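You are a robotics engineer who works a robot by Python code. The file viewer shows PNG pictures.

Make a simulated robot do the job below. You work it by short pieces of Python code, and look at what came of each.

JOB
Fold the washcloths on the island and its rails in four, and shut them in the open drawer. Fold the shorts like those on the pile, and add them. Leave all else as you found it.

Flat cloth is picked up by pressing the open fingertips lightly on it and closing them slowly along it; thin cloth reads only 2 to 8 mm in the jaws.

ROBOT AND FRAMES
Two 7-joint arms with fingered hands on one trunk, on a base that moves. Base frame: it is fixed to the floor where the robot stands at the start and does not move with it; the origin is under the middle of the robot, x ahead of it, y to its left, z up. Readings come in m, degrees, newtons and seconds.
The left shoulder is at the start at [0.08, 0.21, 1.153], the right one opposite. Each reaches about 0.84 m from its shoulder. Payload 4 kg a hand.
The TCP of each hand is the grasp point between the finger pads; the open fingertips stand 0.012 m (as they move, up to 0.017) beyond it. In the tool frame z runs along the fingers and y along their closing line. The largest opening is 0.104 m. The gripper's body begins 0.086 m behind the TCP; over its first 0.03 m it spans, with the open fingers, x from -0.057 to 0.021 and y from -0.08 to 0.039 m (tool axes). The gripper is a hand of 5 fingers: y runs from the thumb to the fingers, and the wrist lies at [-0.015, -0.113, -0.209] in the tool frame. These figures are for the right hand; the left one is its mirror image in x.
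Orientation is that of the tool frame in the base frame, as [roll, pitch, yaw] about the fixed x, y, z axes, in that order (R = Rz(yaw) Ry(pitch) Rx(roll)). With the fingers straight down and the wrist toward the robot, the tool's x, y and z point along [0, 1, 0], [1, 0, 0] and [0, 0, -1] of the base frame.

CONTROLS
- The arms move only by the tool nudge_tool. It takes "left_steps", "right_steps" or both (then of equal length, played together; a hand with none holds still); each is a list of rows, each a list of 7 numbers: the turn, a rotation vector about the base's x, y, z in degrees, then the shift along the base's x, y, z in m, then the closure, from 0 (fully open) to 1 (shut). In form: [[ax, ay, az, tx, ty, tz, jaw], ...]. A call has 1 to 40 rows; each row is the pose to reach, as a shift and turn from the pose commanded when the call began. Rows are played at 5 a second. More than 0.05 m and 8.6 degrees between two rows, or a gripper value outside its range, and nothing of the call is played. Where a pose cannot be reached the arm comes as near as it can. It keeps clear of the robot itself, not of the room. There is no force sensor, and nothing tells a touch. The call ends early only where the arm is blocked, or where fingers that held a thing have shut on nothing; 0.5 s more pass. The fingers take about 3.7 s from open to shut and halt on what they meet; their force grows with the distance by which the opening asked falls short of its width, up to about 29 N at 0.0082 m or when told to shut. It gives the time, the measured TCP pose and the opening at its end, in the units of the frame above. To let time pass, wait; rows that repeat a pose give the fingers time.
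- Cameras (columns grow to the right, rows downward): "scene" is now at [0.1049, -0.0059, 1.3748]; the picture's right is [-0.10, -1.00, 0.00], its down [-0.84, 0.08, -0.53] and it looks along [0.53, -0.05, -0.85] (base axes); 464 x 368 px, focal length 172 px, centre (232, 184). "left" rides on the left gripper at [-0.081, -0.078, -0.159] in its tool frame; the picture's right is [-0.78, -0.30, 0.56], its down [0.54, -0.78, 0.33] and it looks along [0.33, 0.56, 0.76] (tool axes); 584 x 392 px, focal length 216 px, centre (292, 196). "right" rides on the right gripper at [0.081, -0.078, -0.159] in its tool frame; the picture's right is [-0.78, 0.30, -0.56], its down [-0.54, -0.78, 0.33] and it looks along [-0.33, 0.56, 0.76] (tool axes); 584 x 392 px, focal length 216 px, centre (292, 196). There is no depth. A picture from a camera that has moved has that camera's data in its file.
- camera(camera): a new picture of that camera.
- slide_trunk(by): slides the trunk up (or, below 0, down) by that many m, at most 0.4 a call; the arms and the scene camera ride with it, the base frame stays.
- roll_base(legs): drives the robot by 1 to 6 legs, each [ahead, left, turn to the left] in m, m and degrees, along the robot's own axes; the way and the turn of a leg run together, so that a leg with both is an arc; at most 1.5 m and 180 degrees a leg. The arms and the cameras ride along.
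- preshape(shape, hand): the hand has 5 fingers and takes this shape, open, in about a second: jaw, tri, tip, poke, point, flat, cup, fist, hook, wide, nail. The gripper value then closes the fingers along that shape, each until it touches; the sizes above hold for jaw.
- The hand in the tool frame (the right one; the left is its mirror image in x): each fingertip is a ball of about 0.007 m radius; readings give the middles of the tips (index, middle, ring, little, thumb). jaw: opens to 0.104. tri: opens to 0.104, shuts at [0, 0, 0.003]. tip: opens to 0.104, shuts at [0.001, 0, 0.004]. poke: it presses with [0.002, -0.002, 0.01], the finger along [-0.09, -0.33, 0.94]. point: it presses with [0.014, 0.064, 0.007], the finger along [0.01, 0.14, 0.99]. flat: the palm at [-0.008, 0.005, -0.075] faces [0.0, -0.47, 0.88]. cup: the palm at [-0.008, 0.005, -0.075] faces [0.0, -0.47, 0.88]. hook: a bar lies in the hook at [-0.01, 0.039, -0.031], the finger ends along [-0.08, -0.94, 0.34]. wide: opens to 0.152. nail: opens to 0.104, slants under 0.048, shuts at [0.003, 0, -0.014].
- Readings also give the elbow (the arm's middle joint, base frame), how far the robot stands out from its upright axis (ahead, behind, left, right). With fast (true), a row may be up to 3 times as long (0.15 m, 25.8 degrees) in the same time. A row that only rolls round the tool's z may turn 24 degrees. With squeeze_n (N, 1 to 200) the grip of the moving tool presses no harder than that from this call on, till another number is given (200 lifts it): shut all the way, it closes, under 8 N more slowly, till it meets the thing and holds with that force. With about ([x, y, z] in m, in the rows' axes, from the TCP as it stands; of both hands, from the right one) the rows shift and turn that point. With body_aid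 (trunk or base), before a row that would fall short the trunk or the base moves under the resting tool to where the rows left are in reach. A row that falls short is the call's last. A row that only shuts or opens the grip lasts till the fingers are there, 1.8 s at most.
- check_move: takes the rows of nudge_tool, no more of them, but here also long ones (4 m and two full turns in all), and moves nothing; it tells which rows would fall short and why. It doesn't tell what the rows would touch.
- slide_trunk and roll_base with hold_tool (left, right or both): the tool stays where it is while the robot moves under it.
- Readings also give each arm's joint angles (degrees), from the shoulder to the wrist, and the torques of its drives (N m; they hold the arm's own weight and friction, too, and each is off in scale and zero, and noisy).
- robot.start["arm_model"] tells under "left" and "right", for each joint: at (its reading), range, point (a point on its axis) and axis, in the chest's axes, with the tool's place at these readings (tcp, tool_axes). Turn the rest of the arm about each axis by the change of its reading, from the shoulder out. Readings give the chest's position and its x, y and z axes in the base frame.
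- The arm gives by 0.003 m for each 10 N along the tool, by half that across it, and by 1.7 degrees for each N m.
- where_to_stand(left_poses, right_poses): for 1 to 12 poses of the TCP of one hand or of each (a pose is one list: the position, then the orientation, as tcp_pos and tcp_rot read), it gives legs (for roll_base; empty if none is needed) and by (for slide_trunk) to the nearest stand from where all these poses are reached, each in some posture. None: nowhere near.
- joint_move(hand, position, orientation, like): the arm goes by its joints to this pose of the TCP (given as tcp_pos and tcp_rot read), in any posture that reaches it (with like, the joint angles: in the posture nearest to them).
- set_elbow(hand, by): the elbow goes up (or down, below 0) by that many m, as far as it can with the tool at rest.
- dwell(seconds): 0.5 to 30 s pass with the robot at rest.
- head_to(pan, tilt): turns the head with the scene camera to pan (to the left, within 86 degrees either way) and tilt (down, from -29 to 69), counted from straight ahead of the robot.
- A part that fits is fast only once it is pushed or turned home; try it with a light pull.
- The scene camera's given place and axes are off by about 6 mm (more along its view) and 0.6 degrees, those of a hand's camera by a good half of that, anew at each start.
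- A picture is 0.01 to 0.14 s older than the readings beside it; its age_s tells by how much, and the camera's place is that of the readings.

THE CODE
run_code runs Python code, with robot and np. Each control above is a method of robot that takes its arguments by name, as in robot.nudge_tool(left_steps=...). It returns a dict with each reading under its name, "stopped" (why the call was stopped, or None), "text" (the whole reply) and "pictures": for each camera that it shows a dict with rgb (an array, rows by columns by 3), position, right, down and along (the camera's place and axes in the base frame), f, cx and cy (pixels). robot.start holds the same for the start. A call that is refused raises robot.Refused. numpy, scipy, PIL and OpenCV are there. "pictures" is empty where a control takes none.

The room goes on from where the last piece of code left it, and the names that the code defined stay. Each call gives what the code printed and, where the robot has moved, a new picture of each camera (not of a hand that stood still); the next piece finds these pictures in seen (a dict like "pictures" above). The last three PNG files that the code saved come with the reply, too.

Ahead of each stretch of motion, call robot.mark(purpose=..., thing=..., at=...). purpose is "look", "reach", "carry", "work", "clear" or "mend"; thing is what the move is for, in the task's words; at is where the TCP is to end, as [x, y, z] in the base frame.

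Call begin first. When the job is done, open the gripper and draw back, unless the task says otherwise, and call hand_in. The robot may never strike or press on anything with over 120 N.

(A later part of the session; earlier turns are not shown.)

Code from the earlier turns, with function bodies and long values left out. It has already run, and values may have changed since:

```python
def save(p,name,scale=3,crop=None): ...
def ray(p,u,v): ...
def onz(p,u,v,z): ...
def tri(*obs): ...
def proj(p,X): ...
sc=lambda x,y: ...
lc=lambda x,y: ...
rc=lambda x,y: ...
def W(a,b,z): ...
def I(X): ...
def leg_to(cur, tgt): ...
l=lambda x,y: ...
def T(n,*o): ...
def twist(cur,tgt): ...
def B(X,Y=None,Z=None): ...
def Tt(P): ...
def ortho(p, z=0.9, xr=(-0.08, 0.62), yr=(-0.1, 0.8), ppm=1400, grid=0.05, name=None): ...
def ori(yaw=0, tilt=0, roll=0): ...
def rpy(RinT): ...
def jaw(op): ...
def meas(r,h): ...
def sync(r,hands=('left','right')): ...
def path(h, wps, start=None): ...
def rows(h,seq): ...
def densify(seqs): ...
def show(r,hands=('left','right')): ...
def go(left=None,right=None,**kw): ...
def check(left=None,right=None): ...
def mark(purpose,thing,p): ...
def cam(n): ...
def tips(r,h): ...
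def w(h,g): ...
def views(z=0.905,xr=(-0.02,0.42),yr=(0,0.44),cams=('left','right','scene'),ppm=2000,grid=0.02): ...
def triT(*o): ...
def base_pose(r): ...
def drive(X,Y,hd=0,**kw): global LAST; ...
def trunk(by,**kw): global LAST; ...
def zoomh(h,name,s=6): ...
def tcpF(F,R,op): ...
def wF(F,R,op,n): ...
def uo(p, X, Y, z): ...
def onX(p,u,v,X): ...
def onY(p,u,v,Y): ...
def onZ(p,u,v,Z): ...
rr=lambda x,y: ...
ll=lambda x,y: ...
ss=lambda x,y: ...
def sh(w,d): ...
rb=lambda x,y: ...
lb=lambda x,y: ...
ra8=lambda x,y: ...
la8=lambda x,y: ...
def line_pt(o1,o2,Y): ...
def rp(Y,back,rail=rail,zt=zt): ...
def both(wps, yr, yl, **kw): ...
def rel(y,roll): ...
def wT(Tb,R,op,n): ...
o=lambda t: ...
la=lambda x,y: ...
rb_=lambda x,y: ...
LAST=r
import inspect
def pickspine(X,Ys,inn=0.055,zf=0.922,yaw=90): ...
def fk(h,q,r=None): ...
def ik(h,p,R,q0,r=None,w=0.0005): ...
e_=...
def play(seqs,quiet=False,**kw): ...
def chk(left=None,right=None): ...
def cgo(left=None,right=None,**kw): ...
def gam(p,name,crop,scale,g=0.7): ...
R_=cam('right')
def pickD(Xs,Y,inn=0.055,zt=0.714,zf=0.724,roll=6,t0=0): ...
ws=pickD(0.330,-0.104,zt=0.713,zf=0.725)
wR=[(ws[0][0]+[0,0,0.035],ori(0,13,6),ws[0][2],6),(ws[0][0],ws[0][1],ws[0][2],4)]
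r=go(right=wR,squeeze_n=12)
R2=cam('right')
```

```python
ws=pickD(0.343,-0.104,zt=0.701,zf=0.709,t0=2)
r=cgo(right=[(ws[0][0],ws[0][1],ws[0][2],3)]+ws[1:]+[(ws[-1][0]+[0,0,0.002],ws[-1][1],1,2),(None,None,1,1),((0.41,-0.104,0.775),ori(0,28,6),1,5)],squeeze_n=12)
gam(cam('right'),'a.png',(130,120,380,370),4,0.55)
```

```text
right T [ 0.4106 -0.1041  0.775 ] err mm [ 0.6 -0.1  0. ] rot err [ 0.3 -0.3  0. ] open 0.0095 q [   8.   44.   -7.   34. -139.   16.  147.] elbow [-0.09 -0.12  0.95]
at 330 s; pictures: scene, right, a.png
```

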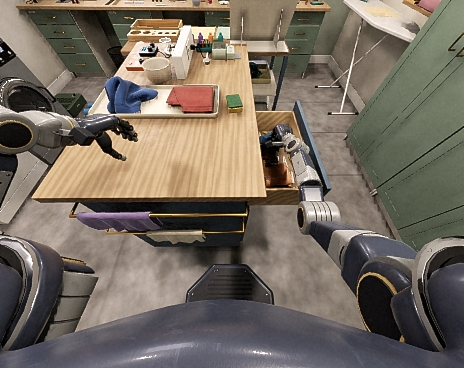

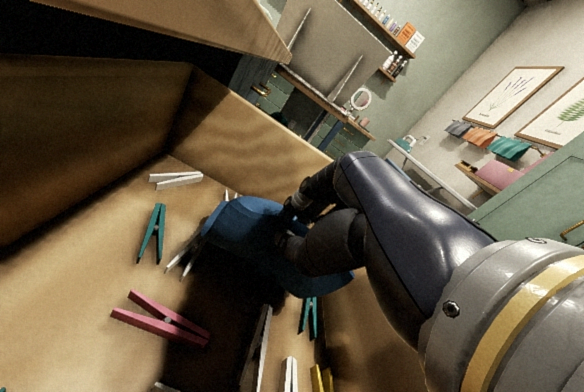

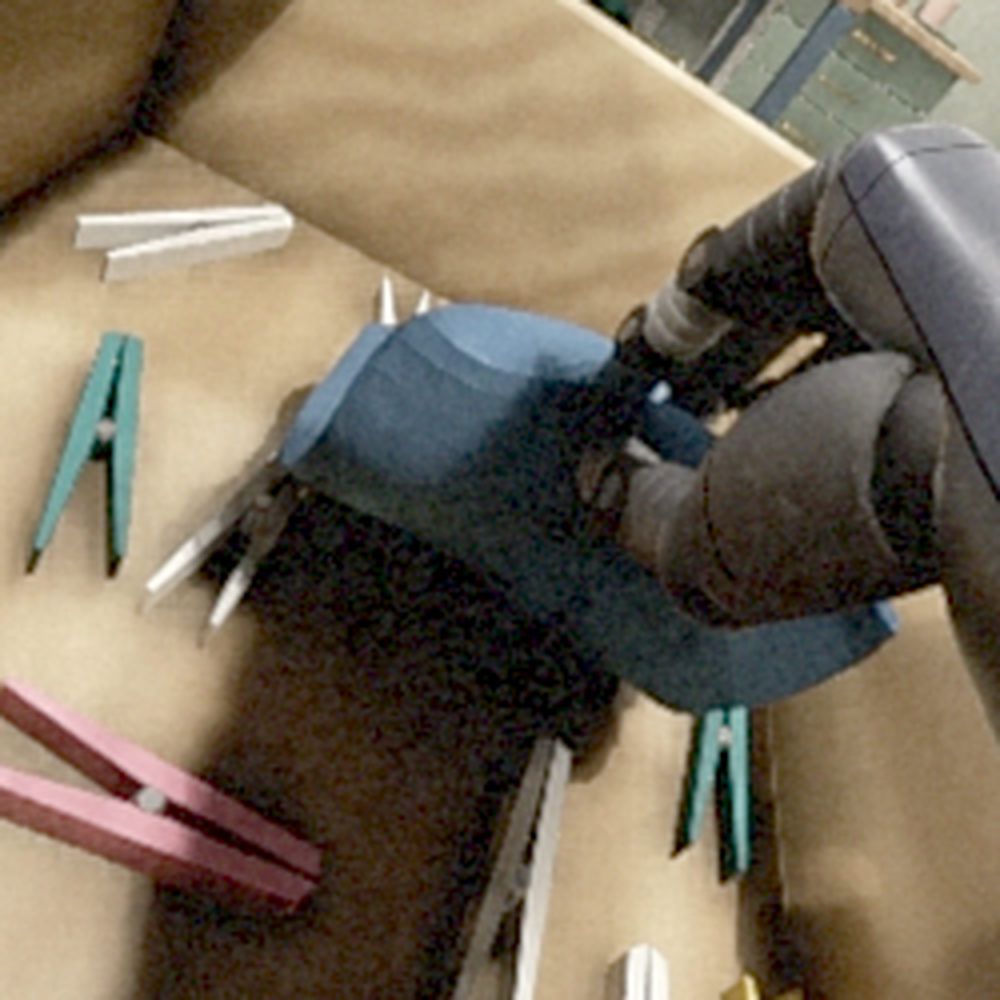

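```python
def sim(h,wps,q0=None,every=3,w=0.0005):
    q=np.array(LAST[h+'_joint angles']) if q0 is None else np.array(q0,float)
    s=path(h,wps)
    for i,(p_,R1,j) in enumerate(s):
        q,e_=ik(h,p_,R1,q,w=w)
        if i%every==every-1 or i==len(s)-1:
            pts=fk(h,q)[2]; print(p_.round(2),q.round(0),round(e_,3),'elb',pts[3].round(2),'wr',pts[5].round(2))
    return q
wR=[((0.43,-0.104,0.88),ori(0,32,6),1,5),((0.36,-0.09,1.04),ori(5,40,6),1,7),((0.22,0.03,1.09),ori(15,42,6),1,7),((0.17,0.11,1.055),ori(15,38,6),1,5),((0.22,0.12,0.99),ori(12,28,5),1,5),((0.285,0.125,0.93),ori(10,12,4),1,6)]
sim('right',wR); print(chk(right=wR))
```

```text
[ 0.42 -0.1   0.83] [   7.   46.   -4.   40. -150.   20.  155.] 0.0 elb [-0.08 -0.12  0.95] wr [ 0.22 -0.14  0.95]
[ 0.43 -0.1   0.9 ] [   6.   47.   -2.   50. -156.   29.  162.] 0.0 elb [-0.07 -0.12  0.96] wr [ 0.22 -0.14  1.01]
[ 0.4  -0.1   0.98] [   7.   45.   -2.   66. -158.   40.  165.] 0.0 elb [-0.08 -0.12  0.95] wr [ 0.19 -0.15  1.08]
[ 0.36 -0.09  1.04] [   8.   43.   -2.   81. -157.   49.  166.] 0.0 elb [-0.09 -0.12  0.94] wr [ 0.14 -0.15  1.13]
[ 0.3  -0.05  1.07] [   7.   38.   -3.   96. -157.   59.  170.] 0.0 elb [-0.11 -0.11  0.93] wr [ 0.09 -0.12  1.15]
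[0.24 0.01 1.09] [  -7.   33.    5.  111. -164.   67.  172.] 0.0 elb [-0.13 -0.07  0.91] wr [ 0.03 -0.08  1.17]
[0.19 0.07 1.08] [ -18.   29.    9.  117. -164.   69.  172.] 0.093 elb [-0.16 -0.05  0.9 ] wr [-0.   -0.05  1.16]
[0.17 0.11 1.06] [ -26.   23.   12.  117. -164.   65.  172.] 0.177 elb [-0.19 -0.04  0.89] wr [-0.01 -0.02  1.14]
[0.19 0.12 1.02] [ -24.   25.   10.  109. -164.   64.  172.] 0.217 elb [-0.18 -0.04  0.9 ] wr [ 0.02 -0.01  1.12]
[0.23 0.12 0.98] [ -20.   30.    7.   97. -164.   63.  172.] 0.241 elb [-0.16 -0.04  0.91] wr [ 0.07 -0.    1.1 ]
[0.27 0.12 0.94] [ -17.   37.    4.   82. -164.   64.  172.] 0.255 elb [-0.12 -0.04  0.93] wr [0.13 0.01 1.09]
[0.28 0.12 0.93] [ -15.   42.    3.   75. -164.   67.  172.] 0.275 elb [-0.1  -0.04  0.94] wr [0.16 0.01 1.09]
right hand would fall short: row 4, 5, 6 (row 4: joint 5, 7 at its end (1 is at the shoulder); short by 0.1 m and 4.0 degrees; another posture of the arm reaches the last pose; with body_aid the robot looks for a place from which the rows are in reach)
right fingertips at the last pose, as now bent (base frame): [[0.884, 0.095, 0.929], [0.868, 0.09, 0.929], [0.852, 0.086, 0.93], [0.836, 0.082, 0.941], [0.872, 0.11, 0.928]]
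False
at 330 s; pictures: scene
```

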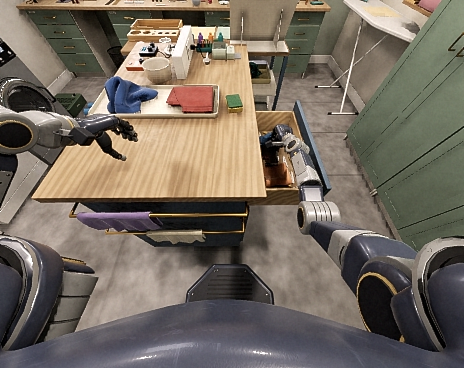

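```python
def jmove(h,p,R,like=None):
    global LAST
    kw={} if like is None else {'like':[float(x) for x in like]}
    r=robot.joint_move(hand=h,position=[float(x) for x in B(*p)],orientation=[float(x) for x in rpy(R)],**kw); LAST=r; sync(r,(h,)); print(r['stopped']); show(r,(h,)); return r
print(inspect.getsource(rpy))
mark('mend','blue washcloth',(0.285,0.115,0.93))
r=cgo(right=[((0.43,-0.104,0.88),ori(0,32,6),1,5),((0.38,-0.11,1.03),ori(0,40,5),1,6),((0.31,-0.11,1.11),ori(0,44,4),1,5)],squeeze_n=12)
qn,e_=ik('right',np.array((0.16,0.11,1.10)),ori(0,30,3),np.array([40,75,-75,110,25,-75,65.])); print(qn.round(0),e_,fk('right',qn)[2][3])
save(cam('scene'),'a.png',2)
```

```text
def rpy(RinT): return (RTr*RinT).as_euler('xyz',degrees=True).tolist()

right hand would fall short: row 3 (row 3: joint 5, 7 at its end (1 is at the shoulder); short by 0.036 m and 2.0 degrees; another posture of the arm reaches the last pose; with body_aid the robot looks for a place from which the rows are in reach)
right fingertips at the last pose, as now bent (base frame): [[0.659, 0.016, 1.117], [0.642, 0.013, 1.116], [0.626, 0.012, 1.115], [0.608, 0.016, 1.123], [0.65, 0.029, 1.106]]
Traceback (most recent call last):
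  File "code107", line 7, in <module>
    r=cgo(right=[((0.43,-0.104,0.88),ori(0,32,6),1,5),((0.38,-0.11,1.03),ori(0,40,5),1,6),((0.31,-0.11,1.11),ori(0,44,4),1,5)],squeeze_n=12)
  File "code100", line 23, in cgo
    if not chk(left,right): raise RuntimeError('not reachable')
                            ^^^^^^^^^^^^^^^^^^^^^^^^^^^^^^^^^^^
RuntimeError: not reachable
at 330 s; pictures: scene
```

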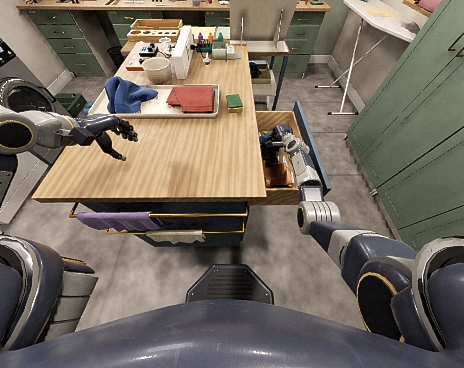

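```python
r=cgo(right=[((0.43,-0.104,0.88),ori(0,32,6),1,5),((0.39,-0.11,1.03),ori(4,40,6),1,6),((0.34,-0.11,1.11),ori(10,44,8),1,5)],squeeze_n=12)
qn,e_=ik('right',np.array((0.16,0.11,1.10)),ori(0,30,3),np.array([40,75,-75,110,25,-75,65.])); print(qn.round(0),e_,fk('right',qn)[2][3])
q0=np.array(r['right_joint angles'])
for s_ in np.linspace(0,1,6): print(fk('right',q0+(qn-q0)*s_)[0].round(2))
save(cam('scene'),'a.png',2)
```

```text
right T [ 0.3402 -0.11    1.1101] err mm [0.2 0.  0.1] rot err [0.4 0.1 0. ] open 0.0095 q [  15.   48.   -2.   85. -143.   58.  161.] elbow [-0.08 -0.15  0.96]
[ 17.  83. -74. 113.  21. -98.  77.] 8.253995457237139e-06 [-0.0019 -0.1995  1.1318]
[ 0.34 -0.11  1.11]
[0.28 0.01 1.33]
[0.2  0.06 1.45]
[0.19 0.08 1.44]
[0.22 0.13 1.31]
[0.16 0.11 1.1 ]
at 335 s; pictures: scene, right, a.png
```

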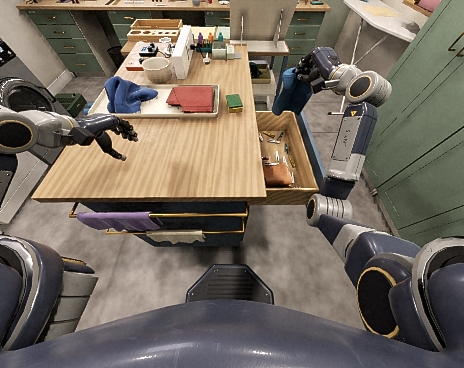

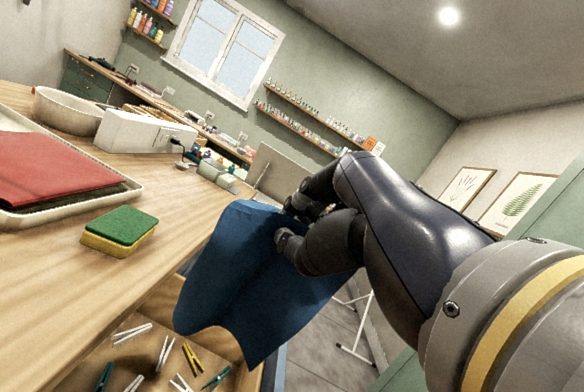

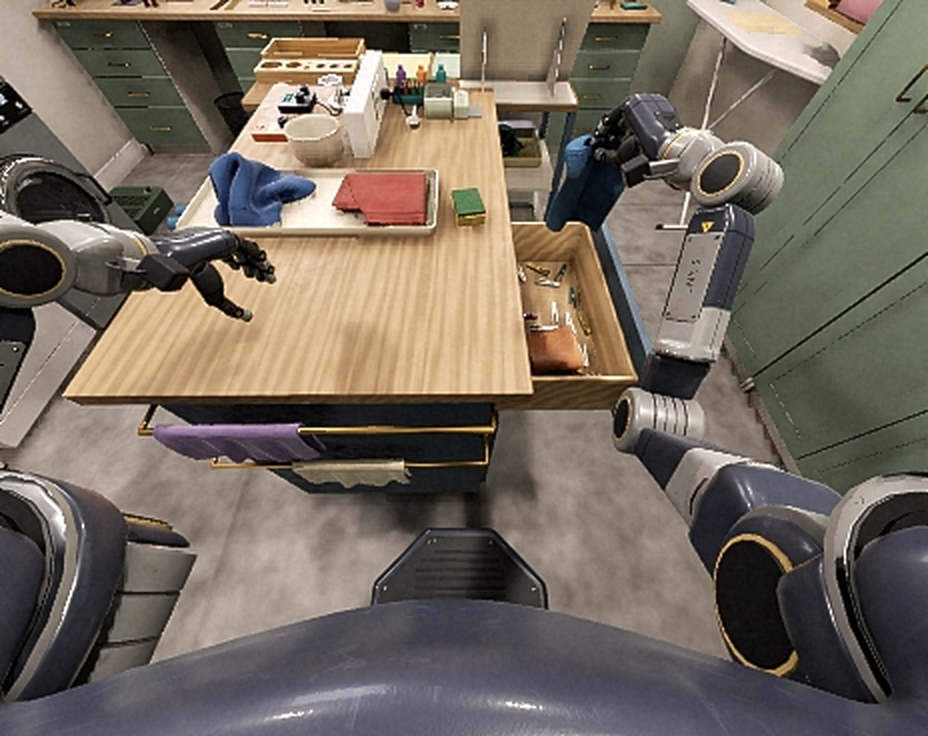

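```python
for pos,t in (((0.20,0.11,1.09),50),((0.22,0.11,1.09),60)):
    qn,e_=ik('right',np.array(pos),ori(8,t,3),np.array([35,70,-70,100,10,-55,60.])); print(qn.round(0),e_,fk('right',qn)[2][3].round(2))
    print([fk('right',q0+(qn-q0)*s_)[0].round(2).tolist() for s_ in np.linspace(0,1,6)])
pos,t=(0.20,0.11,1.09),50
qn,e_=ik('right',np.array(pos),ori(8,t,3),np.array([35,70,-70,100,10,-55,60.]))
try:
    r=jmove('right',pos,ori(8,t,3),qn)
except robot.Refused as ex: print('refused',ex)
```

```text
[ 26.  60. -79. 114. -14. -72.  69.] 1.0133792902579727e-05 [-0.06 -0.22  1.02]
[[0.34, -0.11, 1.11], [0.3, -0.0, 1.26], [0.24, 0.06, 1.35], [0.21, 0.08, 1.35], [0.22, 0.1, 1.26], [0.2, 0.11, 1.09]]
[ 28.  53. -82. 110. -32. -62.  75.] 1.6545185017034565e-05 [-0.08 -0.22  0.99]
[[0.34, -0.11, 1.11], [0.32, -0.0, 1.23], [0.26, 0.07, 1.3], [0.23, 0.1, 1.31], [0.23, 0.11, 1.24], [0.22, 0.11, 1.09]]
refused it found no way there; nothing moved
at 335 s; pictures: scene
```

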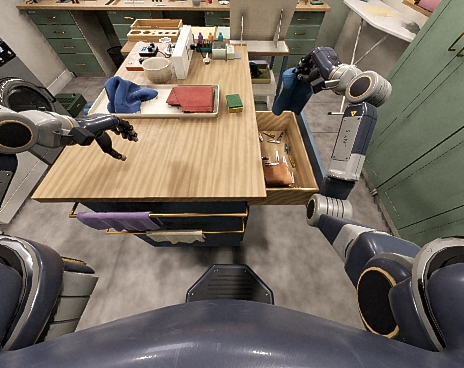

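```python
def dev(q0,qn,h='right'):
    P=np.array([fk(h,q0+(qn-q0)*s_)[0] for s_ in np.linspace(0,1,21)]); a,b=P[0],P[-1]
    t=np.clip((P-a)@(b-a)/((b-a)@(b-a)),0,1); return np.linalg.norm(P-a-t[:,None]*(b-a),axis=1).max()
best=[]
for pos in ((0.22,0.11,1.10),(0.26,0.11,1.12),(0.26,0.11,1.16),(0.30,0.11,1.14)):
    for yw in (8,25):
        for t in (55,65):
            qn,e_=ik('right',np.array(pos),ori(yw,t,3),np.array([35,70,-70,100,-10,-45,70.])); print(pos,yw,t,qn.round(0),round(dev(q0,qn),3))
```

```text
(0.22, 0.11, 1.1) 8 55 [ 27.  59. -79. 111. -20. -66.  71.] 0.244
(0.22, 0.11, 1.1) 8 65 [ 29.  51. -83. 109. -40. -59.  78.] 0.195
(0.22, 0.11, 1.1) 25 55 [ 40.  63. -82. 110.  -7. -39.  69.] 0.221
(0.22, 0.11, 1.1) 25 65 [ 41.  48. -80. 109. -27. -28.  72.] 0.152
(0.26, 0.11, 1.12) 8 55 [ 24.  64. -75. 103. -15. -62.  71.] 0.236
(0.26, 0.11, 1.12) 8 65 [ 25.  57. -77. 102. -34. -55.  79.] 0.188
(0.26, 0.11, 1.12) 25 55 [ 36.  69. -79. 102.  -1. -35.  69.] 0.214
(0.26, 0.11, 1.12) 25 65 [ 36.  54. -74. 101. -22. -26.  72.] 0.153
(0.26, 0.11, 1.16) 8 55 [ 23.  71. -71. 103.  -7. -65.  69.] 0.236
(0.26, 0.11, 1.16) 8 65 [ 24.  63. -74. 103. -26. -58.  75.] 0.191
(0.26, 0.11, 1.16) 25 55 [ 36.  76. -76. 102.   7. -38.  67.] 0.216
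(0.26, 0.11, 1.16) 25 65 [ 35.  63. -73. 102. -14. -31.  72.] 0.162
(0.3, 0.11, 1.14) 8 55 [ 22.  69. -72.  95. -10. -57.  71.] 0.222
(0.3, 0.11, 1.14) 8 65 [ 22.  62. -73.  94. -30. -51.  79.] 0.177
(0.3, 0.11, 1.14) 25 55 [ 33.  75. -77.  93.   4. -31.  69.] 0.202
(0.3, 0.11, 1.14) 25 65 [ 31.  60. -70.  92. -18. -23.  73.] 0.146
at 335 s; pictures: none, as the robot has not moved
```

```python
pos=(0.21,0.11,1.10); Rj=ori(25,62,3)
qn,e_=ik('right',np.array(pos),Rj,np.array([38,60,-80,110,-20,-35,70.])); print(qn.round(0),dev(q0,qn),fk('right',qn)[2][3].round(2))
try:
    r=jmove('right',pos,Rj,qn)
except robot.Refused as ex: print('refused',ex)
save(cam('scene'),'a.png',2)
```

```text
[ 42.  53. -83. 111. -22. -33.  72.] 0.17746493511026717 [-0.12 -0.27  0.99]
refused it found no way there; nothing moved
at 335 s; pictures: scene, a.png
```

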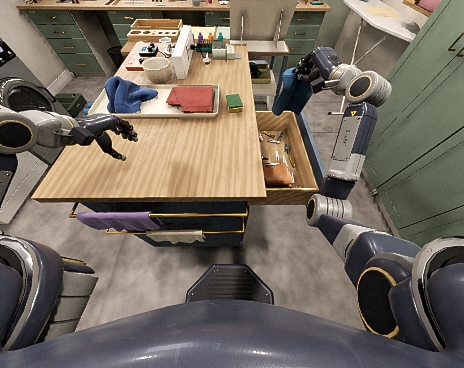

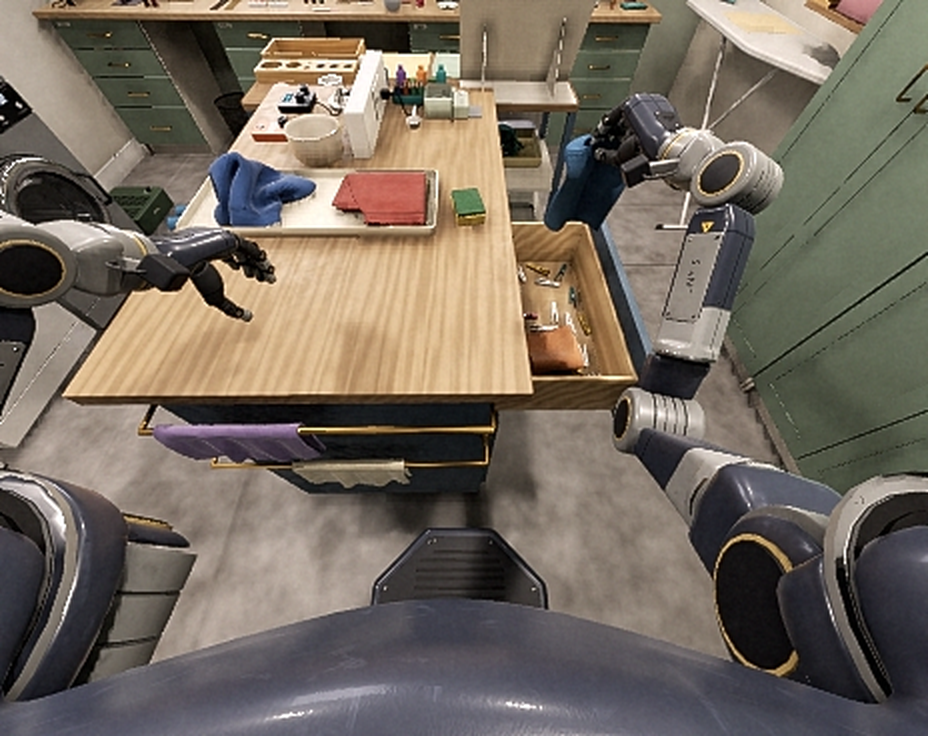

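```python
import io,contextlib
def qchk(**k):
    with contextlib.redirect_stdout(io.StringIO()) as f: ok=chk(**k)
    return ok,f.getvalue()[:110]
def chkpath(h,wps):
    s=path(h,wps); s=s[::2]+[s[-1]] if len(s)>39 else s
    t=robot.check_move(**{h+'_steps':rows(h,s)})['text']; return t.startswith('every row'),t[:140]
for yw in (35,50,65,80):
  for t in (30,45):
    wR=[((0.28,-0.02,1.10),ori(yw*0.7+3,44,6),1,7),((0.19,0.10,1.075),ori(yw,t,3),1,7),((0.22,0.11,1.0),ori(yw*0.6,t,3),1,6),((0.285,0.12,0.93),ori(5,15,3),1,8)]
    print(yw,t,chkpath('right',wR))
```

```text
35 30 (False, 'right hand would fall short: row 18, 19, 20, 21, 22, 23, 24, 25, 26, 27, 28 (row 18: joint 5, 7 at its end (1 is at the shoulder); short by ')
35 45 (False, 'right hand would fall short: row 21, 22, 23, 24, 25, 26, 27, 28 (row 21: joint 5 at its end (1 is at the shoulder); short by 0.012 m and 4.0')
50 30 (False, 'right hand would fall short: row 22, 23, 24, 25, 26, 27, 28 (row 22: joint 5, 7 at its end (1 is at the shoulder); short by 0.012 m and 3.0 ')
50 45 (False, 'right hand would fall short: row 23, 24, 25, 26, 27, 28 (row 23: joint 5, 7 at its end (1 is at the shoulder); short by 0.016 m and 5.0 degr')
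65 30 (False, 'right hand would fall short: row 24, 25, 26, 27, 28 (row 24: joint 5, 7 at its end (1 is at the shoulder); short by 0.014 m and 5.0 degrees;')
65 45 (False, 'right hand would fall short: row 24, 25, 26, 27, 28 (row 24: joint 5, 7 at its end (1 is at the shoulder); short by 0.007 m and 3.0 degrees;')
80 30 (False, 'right hand would fall short: row 25, 26, 27, 28 (row 25: joint 5, 7 at its end (1 is at the shoulder); short by 0.012 m and 5.0 degrees; ano')
80 45 (False, 'right hand would fall short: row 25, 26, 27, 28 (row 25: joint 5, 7 at its end (1 is at the shoulder); short by 0.007 m and 4.0 degrees; ano')
at 335 s; pictures: scene
```

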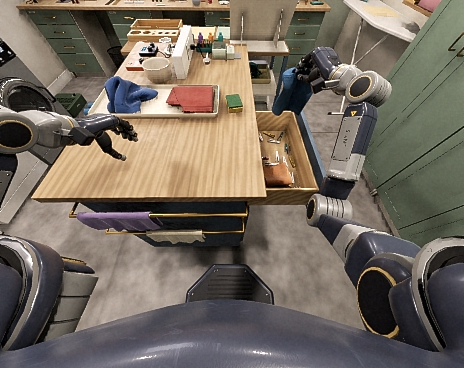

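```python
done=False
for pos,yw,t in (((0.26,0.11,1.12),25,65),((0.30,0.11,1.14),25,65),((0.26,0.10,1.12),38,60),((0.26,0.10,1.14),38,70),((0.28,0.08,1.18),35,72)):
    Rj=ori(yw,t,3); qn,e_=ik('right',np.array(pos),Rj,np.array([38,55,-70,100,-20,-20,70.])); print(pos,yw,t,qn.round(0),round(dev(q0,qn),3))
    if qn[5]>-5: continue
    try:
        r=jmove('right',pos,Rj,qn); done=True; break
    except robot.Refused as ex: print('refused',ex)
save(cam('scene'),'a.png',2)
```

```text
(0.26, 0.11, 1.12) 25 65 [ 35.  53. -73. 101. -20. -26.  69.] 0.152
refused it found no way there; nothing moved
(0.3, 0.11, 1.14) 25 65 [ 31.  60. -69.  92. -17. -23.  71.] 0.146
refused it found no way there; nothing moved
(0.26, 0.1, 1.12) 38 60 [ 44.  70. -83.  96.  -6.  -9.  78.] 0.155
refused it found no way there; nothing moved
(0.26, 0.1, 1.14) 38 70 [ 41.  56. -72.  95. -17.  -2.  73.] 0.102
(0.28, 0.08, 1.18) 35 72 [ 40.  61. -69.  93. -15.  -4.  75.] 0.092
at 335 s; pictures: scene, a.png
```

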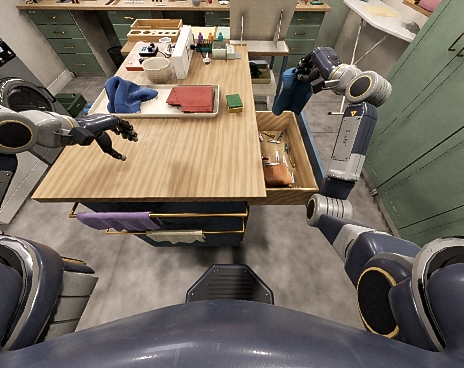

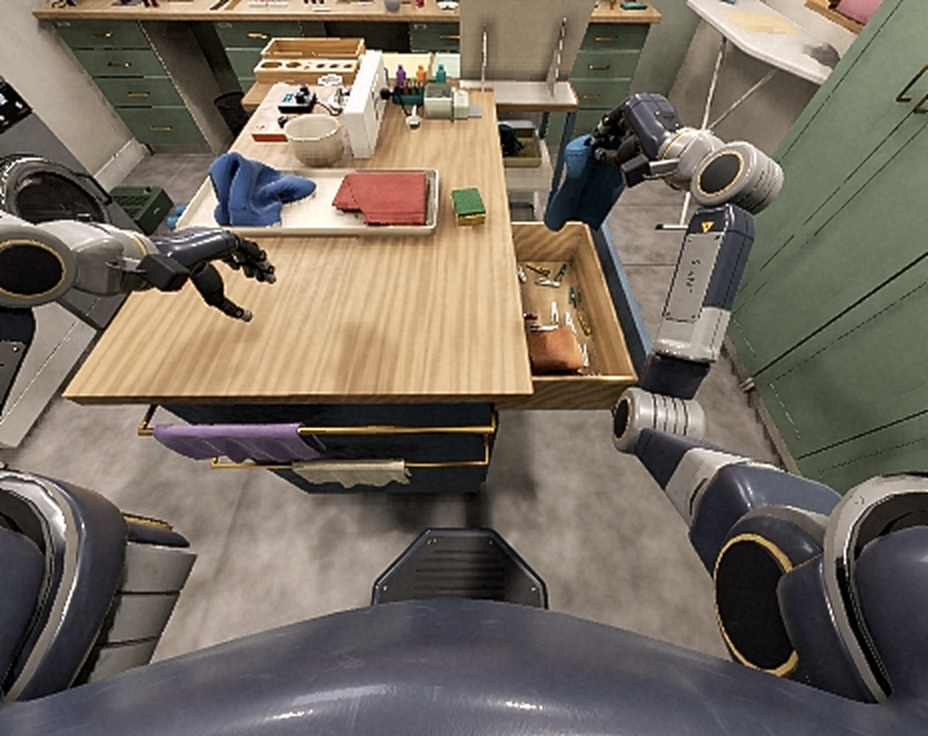

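```python
res=[]
for yw in (45,60):
  for t in (56,62,68,74,80):
    wR=[((0.29,-0.02,1.11),ori(yw*0.8,(44+t)/2+4,6),1,6),((0.24,0.08,1.10),ori(yw,t,3),1,5),((0.19,0.11,1.08),ori(15,t,3),1,7),((0.21,0.11,1.01),ori(8,38,3),1,6),((0.285,0.12,0.93),ori(5,15,3),1,7)]
    ok,tx=chkpath('right',wR); print(yw,t,ok,tx[:90])
```

```text
45 56 False right hand would fall short: row 21, 22, 23, 24, 25, 26, 27, 28, 29, 30, 31 (row 21: the a
45 62 False right hand would fall short: row 22, 23, 24, 25, 26, 27, 28, 29, 30, 31 (row 22: the arm w
45 68 False right hand would fall short: row 23, 24, 25, 26, 27, 28, 29, 30, 31 (row 23: the arm would
45 74 False right hand would fall short: row 23, 24, 25, 26, 27, 28, 29, 30, 31 (row 23: the arm would
45 80 True every row is in reach
right fingertips at the last pose, as now bent (base frame): [[0.878
60 56 False right hand would fall short: row 21, 22, 23, 24, 25, 26, 27, 28, 29, 30, 31 (row 21: the a
60 62 False right hand would fall short: row 22, 23, 24, 25, 26, 27, 28, 29, 30, 31 (row 22: the arm w
60 68 False right hand would fall short: row 23, 24, 25, 26, 27, 28, 29, 30, 31 (row 23: the arm would
60 74 False right hand would fall short: row 23, 24, 25, 26, 27, 28, 29, 30, 31 (row 23: the arm would
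60 80 True every row is in reach
right fingertips at the last pose, as now bent (base frame): [[0.878
at 335 s; pictures: scene
```

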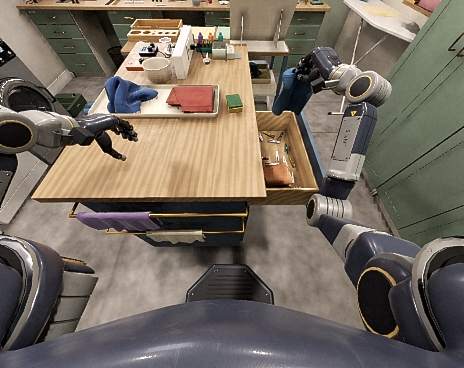

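```python
yw,t=45,80
wR=[((0.29,-0.02,1.11),ori(yw*0.8,(44+t)/2+4,6),1,6),((0.24,0.08,1.10),ori(yw,t,3),1,5),((0.19,0.11,1.09),ori(15,t,3),1,7),((0.17,0.11,1.07),ori(10,58,3),1,4)]
print(chkpath('right',wR+[((0.21,0.11,1.01),ori(8,38,3),1,4),((0.285,0.12,0.93),ori(5,15,3),1,7)]))
r=go(right=wR,squeeze_n=12)
save(cam('scene'),'a.png',2)
```

```text
(True, 'every row is in reach\nright fingertips at the last pose, as now bent (base frame): [[0.878, 0.093, 0.929], [0.862, 0.089, 0.93], [0.845, 0.0')
right T [0.1703 0.1107 1.0704] err mm [0.3 0.7 0.4] rot err [ 0.1 -0.1 -0.1] open 0.0063 q [-73.  15.  46. 119. -25. -34.  11.] elbow [-0.27 -0.02  0.88]
at 340 s; pictures: scene, right, a.png
```

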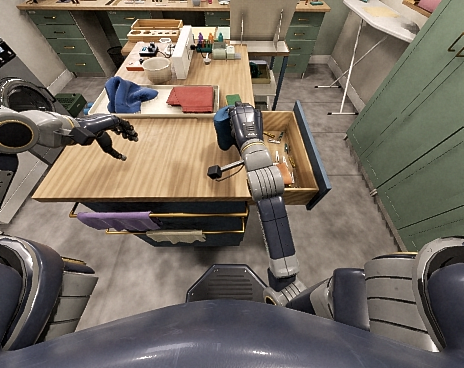

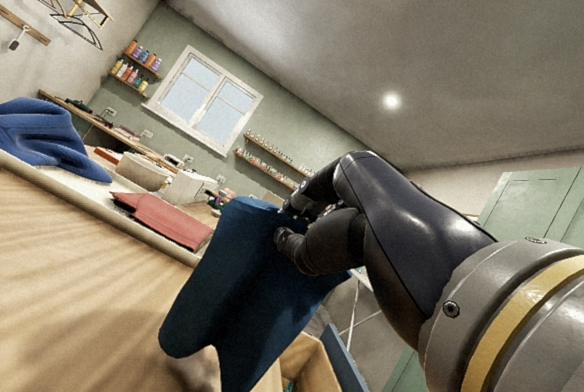

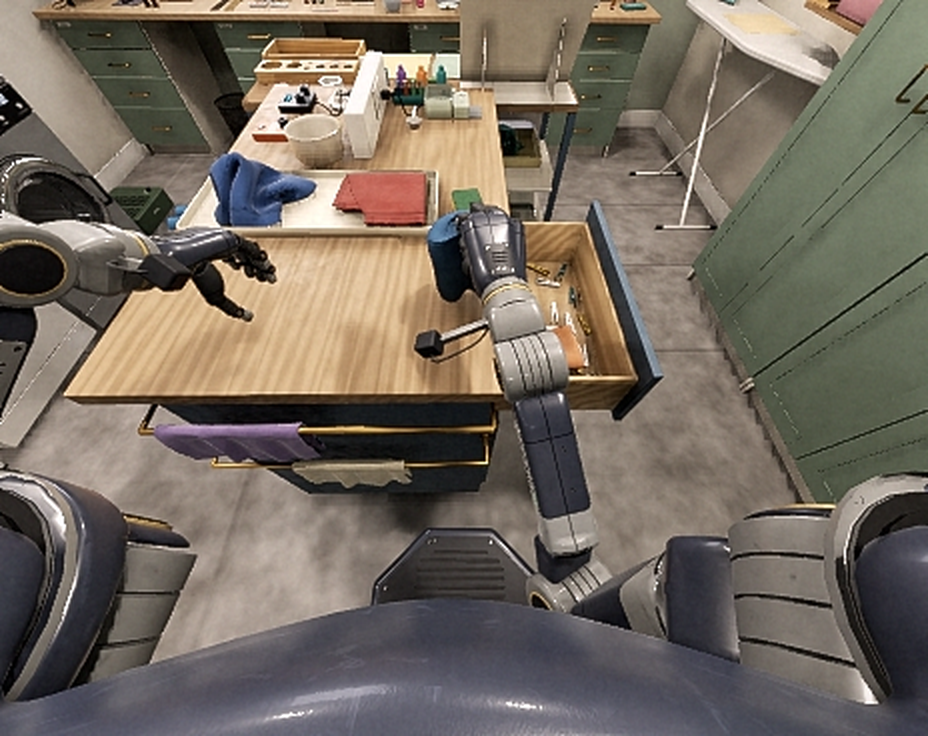

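```python
def elbow(h,by):
    global LAST
    r=robot.set_elbow(hand=h,by=by); LAST=r; print(r['stopped']); show(r,(h,)); return r
r=elbow('right',0.14)
R_=cam('right');L=cam('left');S=cam('scene')
save(L,'a.png',2);save(S,'b.png',2)
```

```text
None
right T [0.1707 0.1101 1.0702] err mm [0.7 0.1 0.2] rot err [ 0.4 -0.1 -0.2] open 0.0063 q [-97.  59.  96. 119.  25. -34. -78.] elbow [-0.33  0.17  1.02]
at 344 s; pictures: scene, a.png, b.png
```

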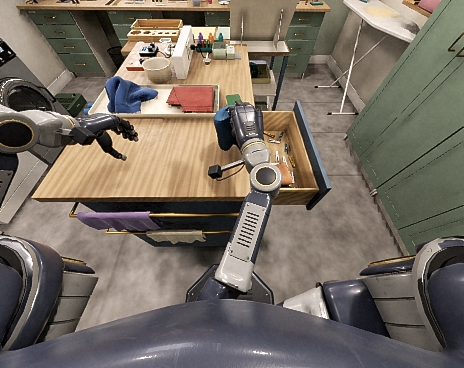

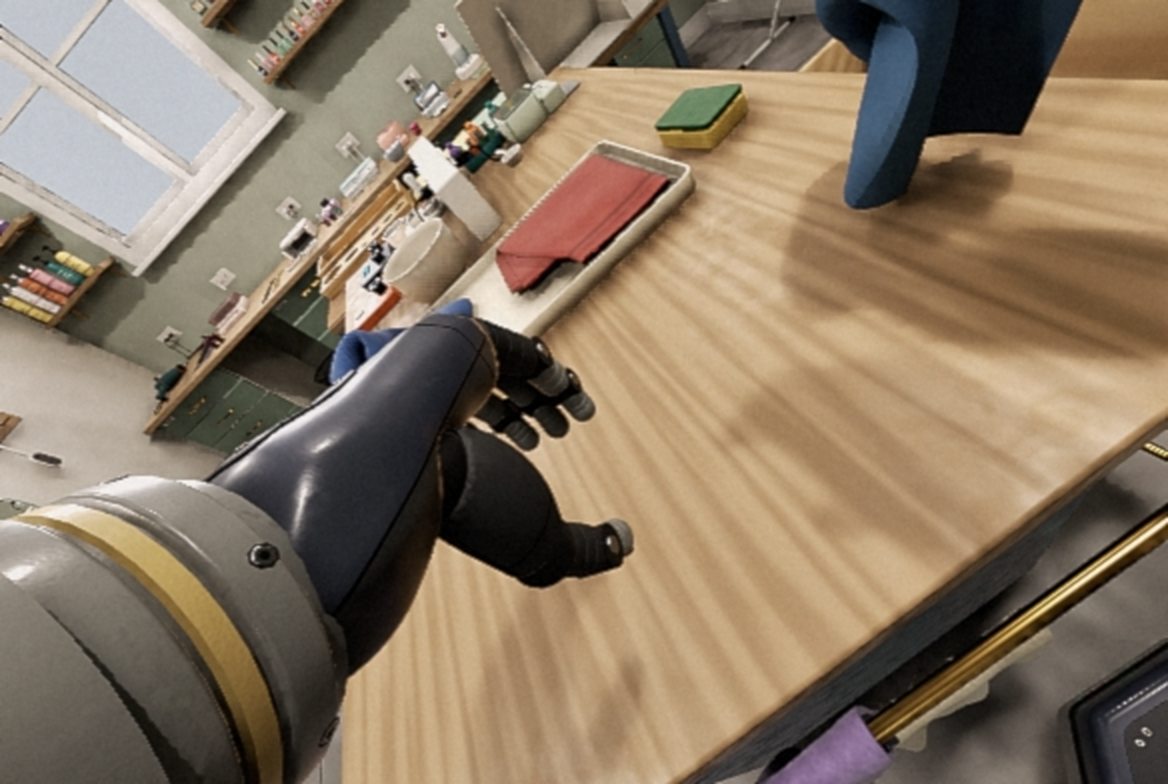

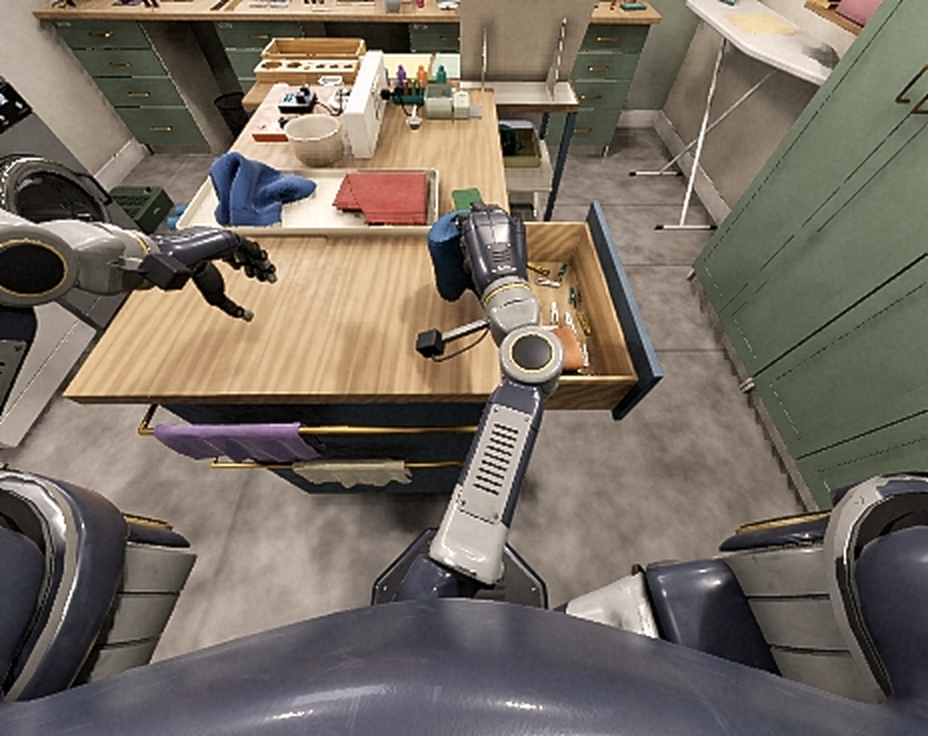

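```python
wR=[((0.19,0.112,1.035),ori(8,45,3),1,4),((0.255,0.118,0.975),ori(5,28,2),1,5),((0.305,0.12,0.932),ori(3,10,2),1,6)]
sim('right',wR); print(chkpath('right',wR))
```

```text
[0.18 0.11 1.05] [-92.  71.  96. 116.   9. -37. -77.] 0.0 elb [-0.3   0.2   1.08] wr [-0.04  0.05  1.1 ]
[0.21 0.11 1.01] [-84.  81.  99. 107.  -6. -35. -76.] 0.0 elb [-0.26  0.21  1.13] wr [-0.    0.06  1.1 ]
[0.26 0.12 0.98] [-72.  91. 105.  93. -25. -28. -73.] 0.0 elb [-0.2   0.2   1.18] wr [0.06 0.08 1.11]
[0.29 0.12 0.95] [-60.  99. 117.  79. -49. -21. -64.] 0.0 elb [-0.14  0.17  1.23] wr [0.11 0.08 1.11]
[0.3  0.12 0.93] [-52. 100. 119.  68. -85. -24. -32.] 0.0 elb [-0.11  0.15  1.24] wr [0.16 0.09 1.12]
(True, 'every row is in reach\nright fingertips at the last pose, as now bent (base frame): [[0.883, 0.073, 0.93], [0.865, 0.071, 0.93], [0.849, 0.06')
at 344 s; pictures: scene
```

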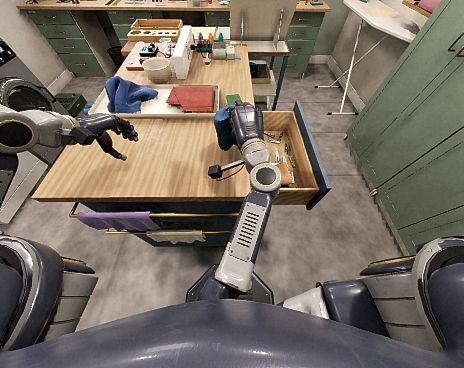

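```python
Rl=ori(3,4,2)
wR2=wR+[((0.312,0.12,0.932),Rl,jaw(0.035),5),((0.318,0.12,0.985),ori(3,10,2),jaw(0.045),4),((0.27,0.09,1.06),ori(3,25,2),jaw(0.05),5)]
print(chkpath('right',wR2))
r=go(right=wR2,squeeze_n=12)
views(0.91,(0.04,0.40),(-0.02,0.34),ppm=2400)
```

```text
(True, 'every row is in reach\nright fingertips at the last pose, as now bent (base frame): [[0.846, 0.1, 1.062], [0.828, 0.097, 1.061], [0.812, 0.09')
right T [0.2702 0.0895 1.0602] err mm [ 0.2 -0.5  0.2] rot err [ 0.4 -0.2 -0.4] open 0.0495 q [-69.  92.  86.  93. -52. -42. -44.] elbow [-0.19  0.2   1.18]
at 351 s; pictures: scene, right, a.png, b.png, c.png
```

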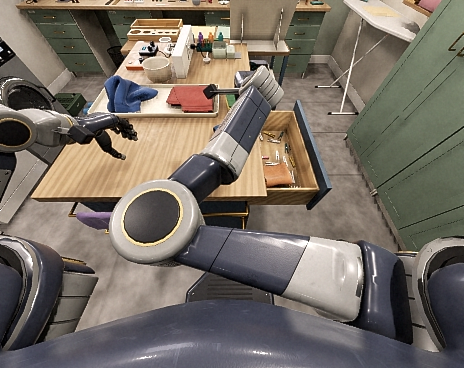

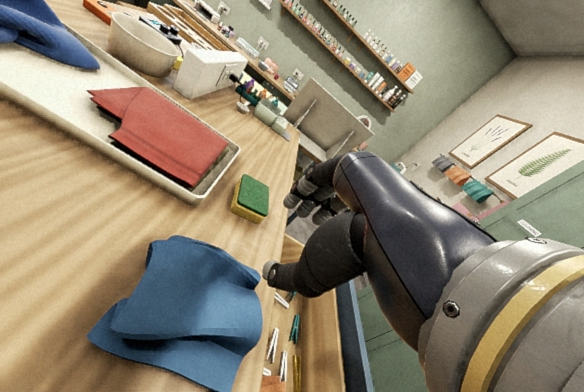

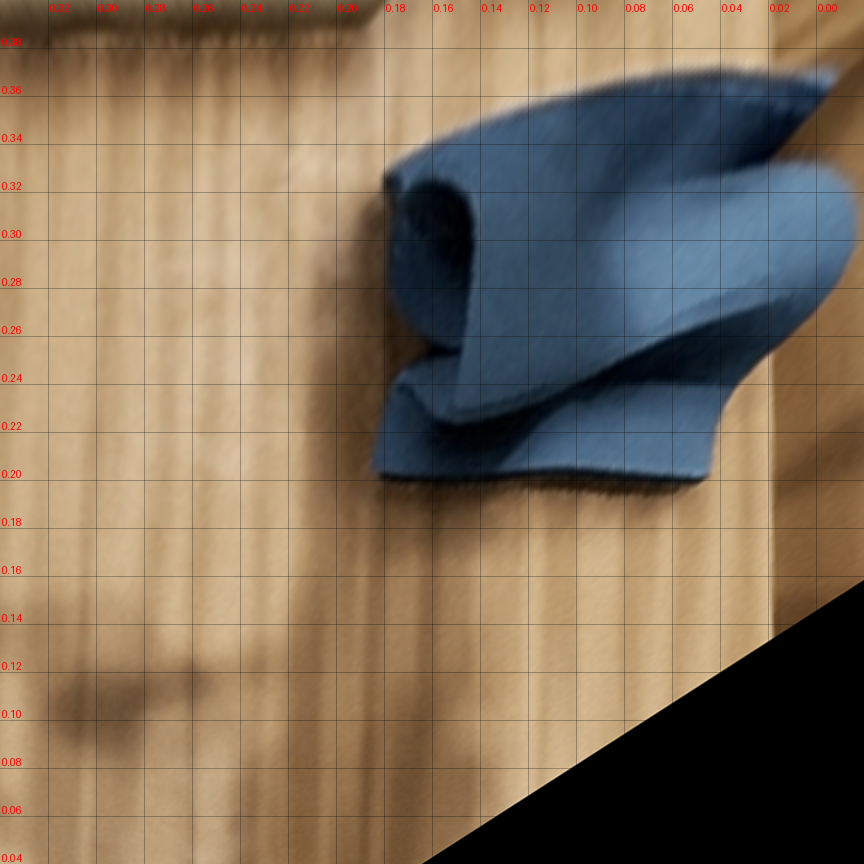

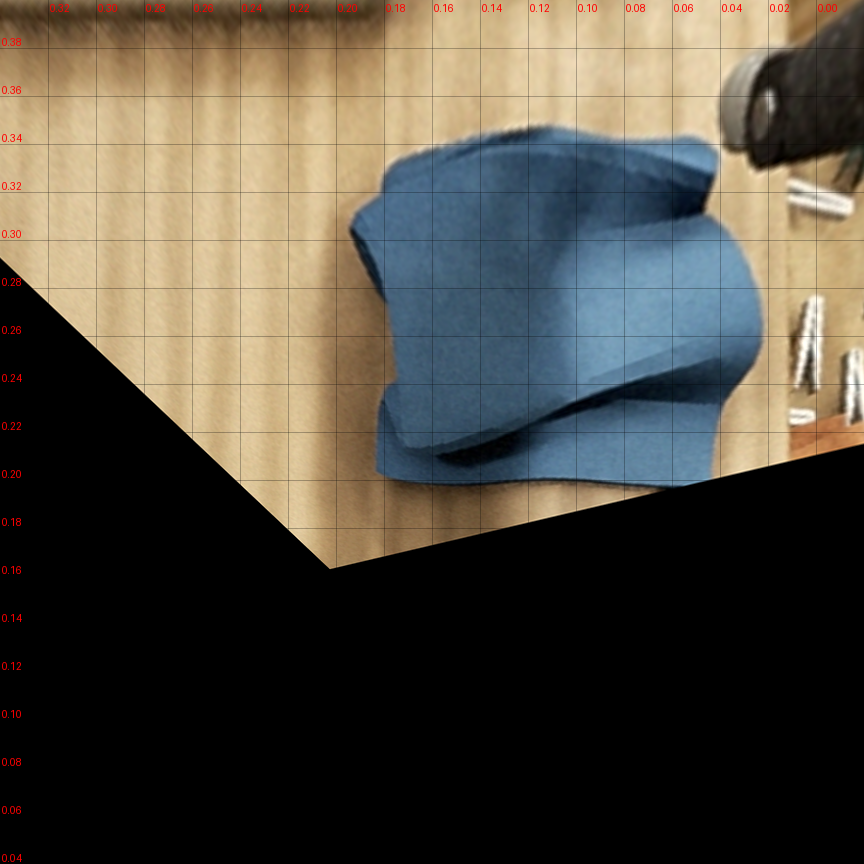

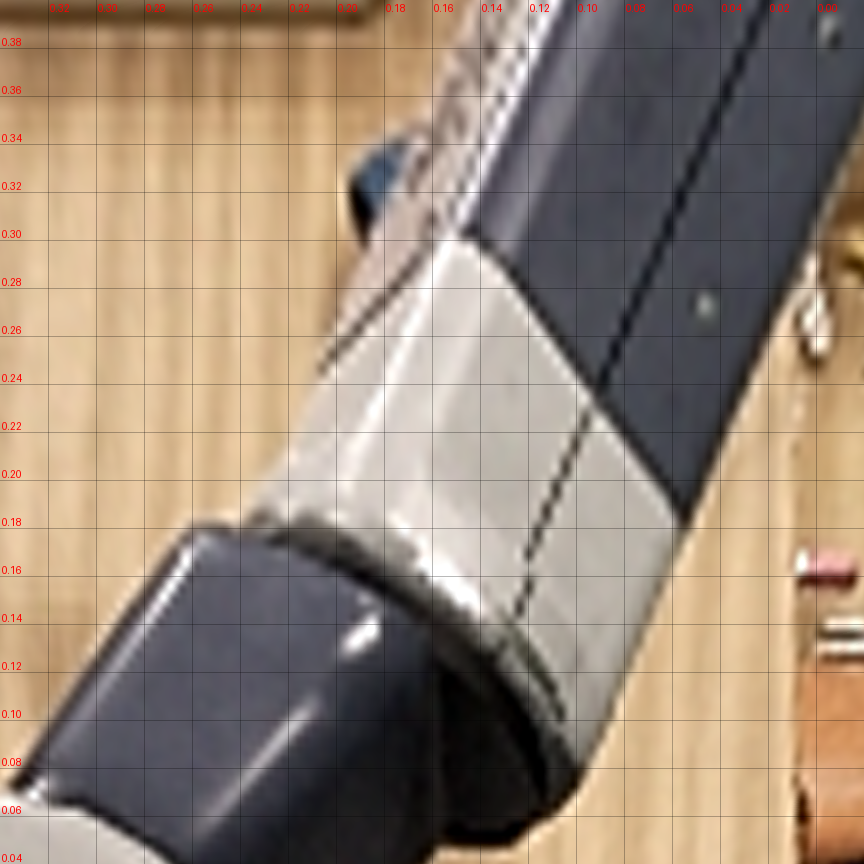

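```python
pos=(0.19,0.04,1.03); Rj=ori(10,14,4)
qn,e_=ik('right',np.array(pos),Rj,np.array([45,72,-85,105,20,-65,70.])); q0=np.array(LAST['right_joint angles']); print(qn.round(0),dev(q0,qn))
for s_ in np.linspace(0,1,7):
    p_,_,pts=fk('right',q0+(qn-q0)*s_); print(p_.round(2),pts[3].round(2),pts[5].round(2))
```

```text
[ 38.  81. -77. 107.  45. -73.  58.] 0.5126357622302176
[0.27 0.09 1.06] [-0.19  0.2   1.18] [0.08 0.06 1.2 ]
[ 0.3  -0.05  1.29] [-0.1   0.15  1.17] [ 0.07 -0.04  1.32]
[ 0.23 -0.09  1.48] [-0.03  0.08  1.15] [ 0.01 -0.08  1.4 ]
[ 0.16 -0.    1.56] [ 0.01 -0.01  1.14] [-0.04 -0.05  1.43]
[0.16 0.11 1.48] [ 0.02 -0.11  1.13] [-0.04  0.    1.4 ]
[0.21 0.13 1.27] [-0.01 -0.21  1.13] [0.   0.02 1.32]
[0.19 0.04 1.03] [-0.06 -0.29  1.12] [ 0.04 -0.02  1.2 ]
at 351 s; pictures: none, as the robot has not moved
```

```python
mark('mend','blue washcloth',pos)
try:
    r=jmove('right',pos,Rj,qn)
except robot.Refused as ex: print('refused',ex)
```

```text
None
right T [0.1896 0.0395 1.0302] err mm [0. 0. 0.] rot err [0. 0. 0.] open 0.0495 q [ 39.  82. -77. 108.  45. -72.  59.] elbow [-0.06 -0.29  1.13]
at 356 s; pictures: scene, right
```

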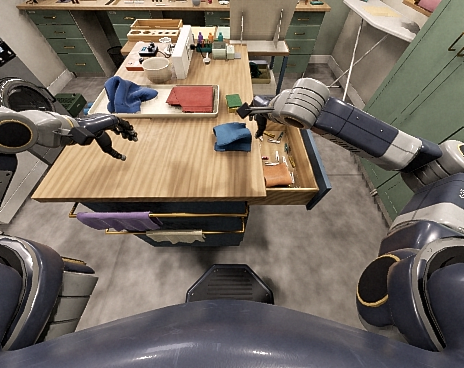

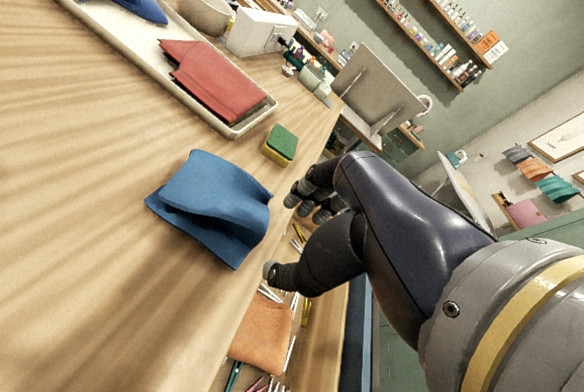

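```python
R_=cam('right');L=cam('left');S=cam('scene')
gam(R_,'a.png',(135,140,285,280),7,0.6); gam(L,'b.png',(370,0,560,130),6,0.6); gam(S,'c.png',(205,115,265,160),16,0.6)
```

```text
at 356 s; pictures: a.png, b.png, c.png
```

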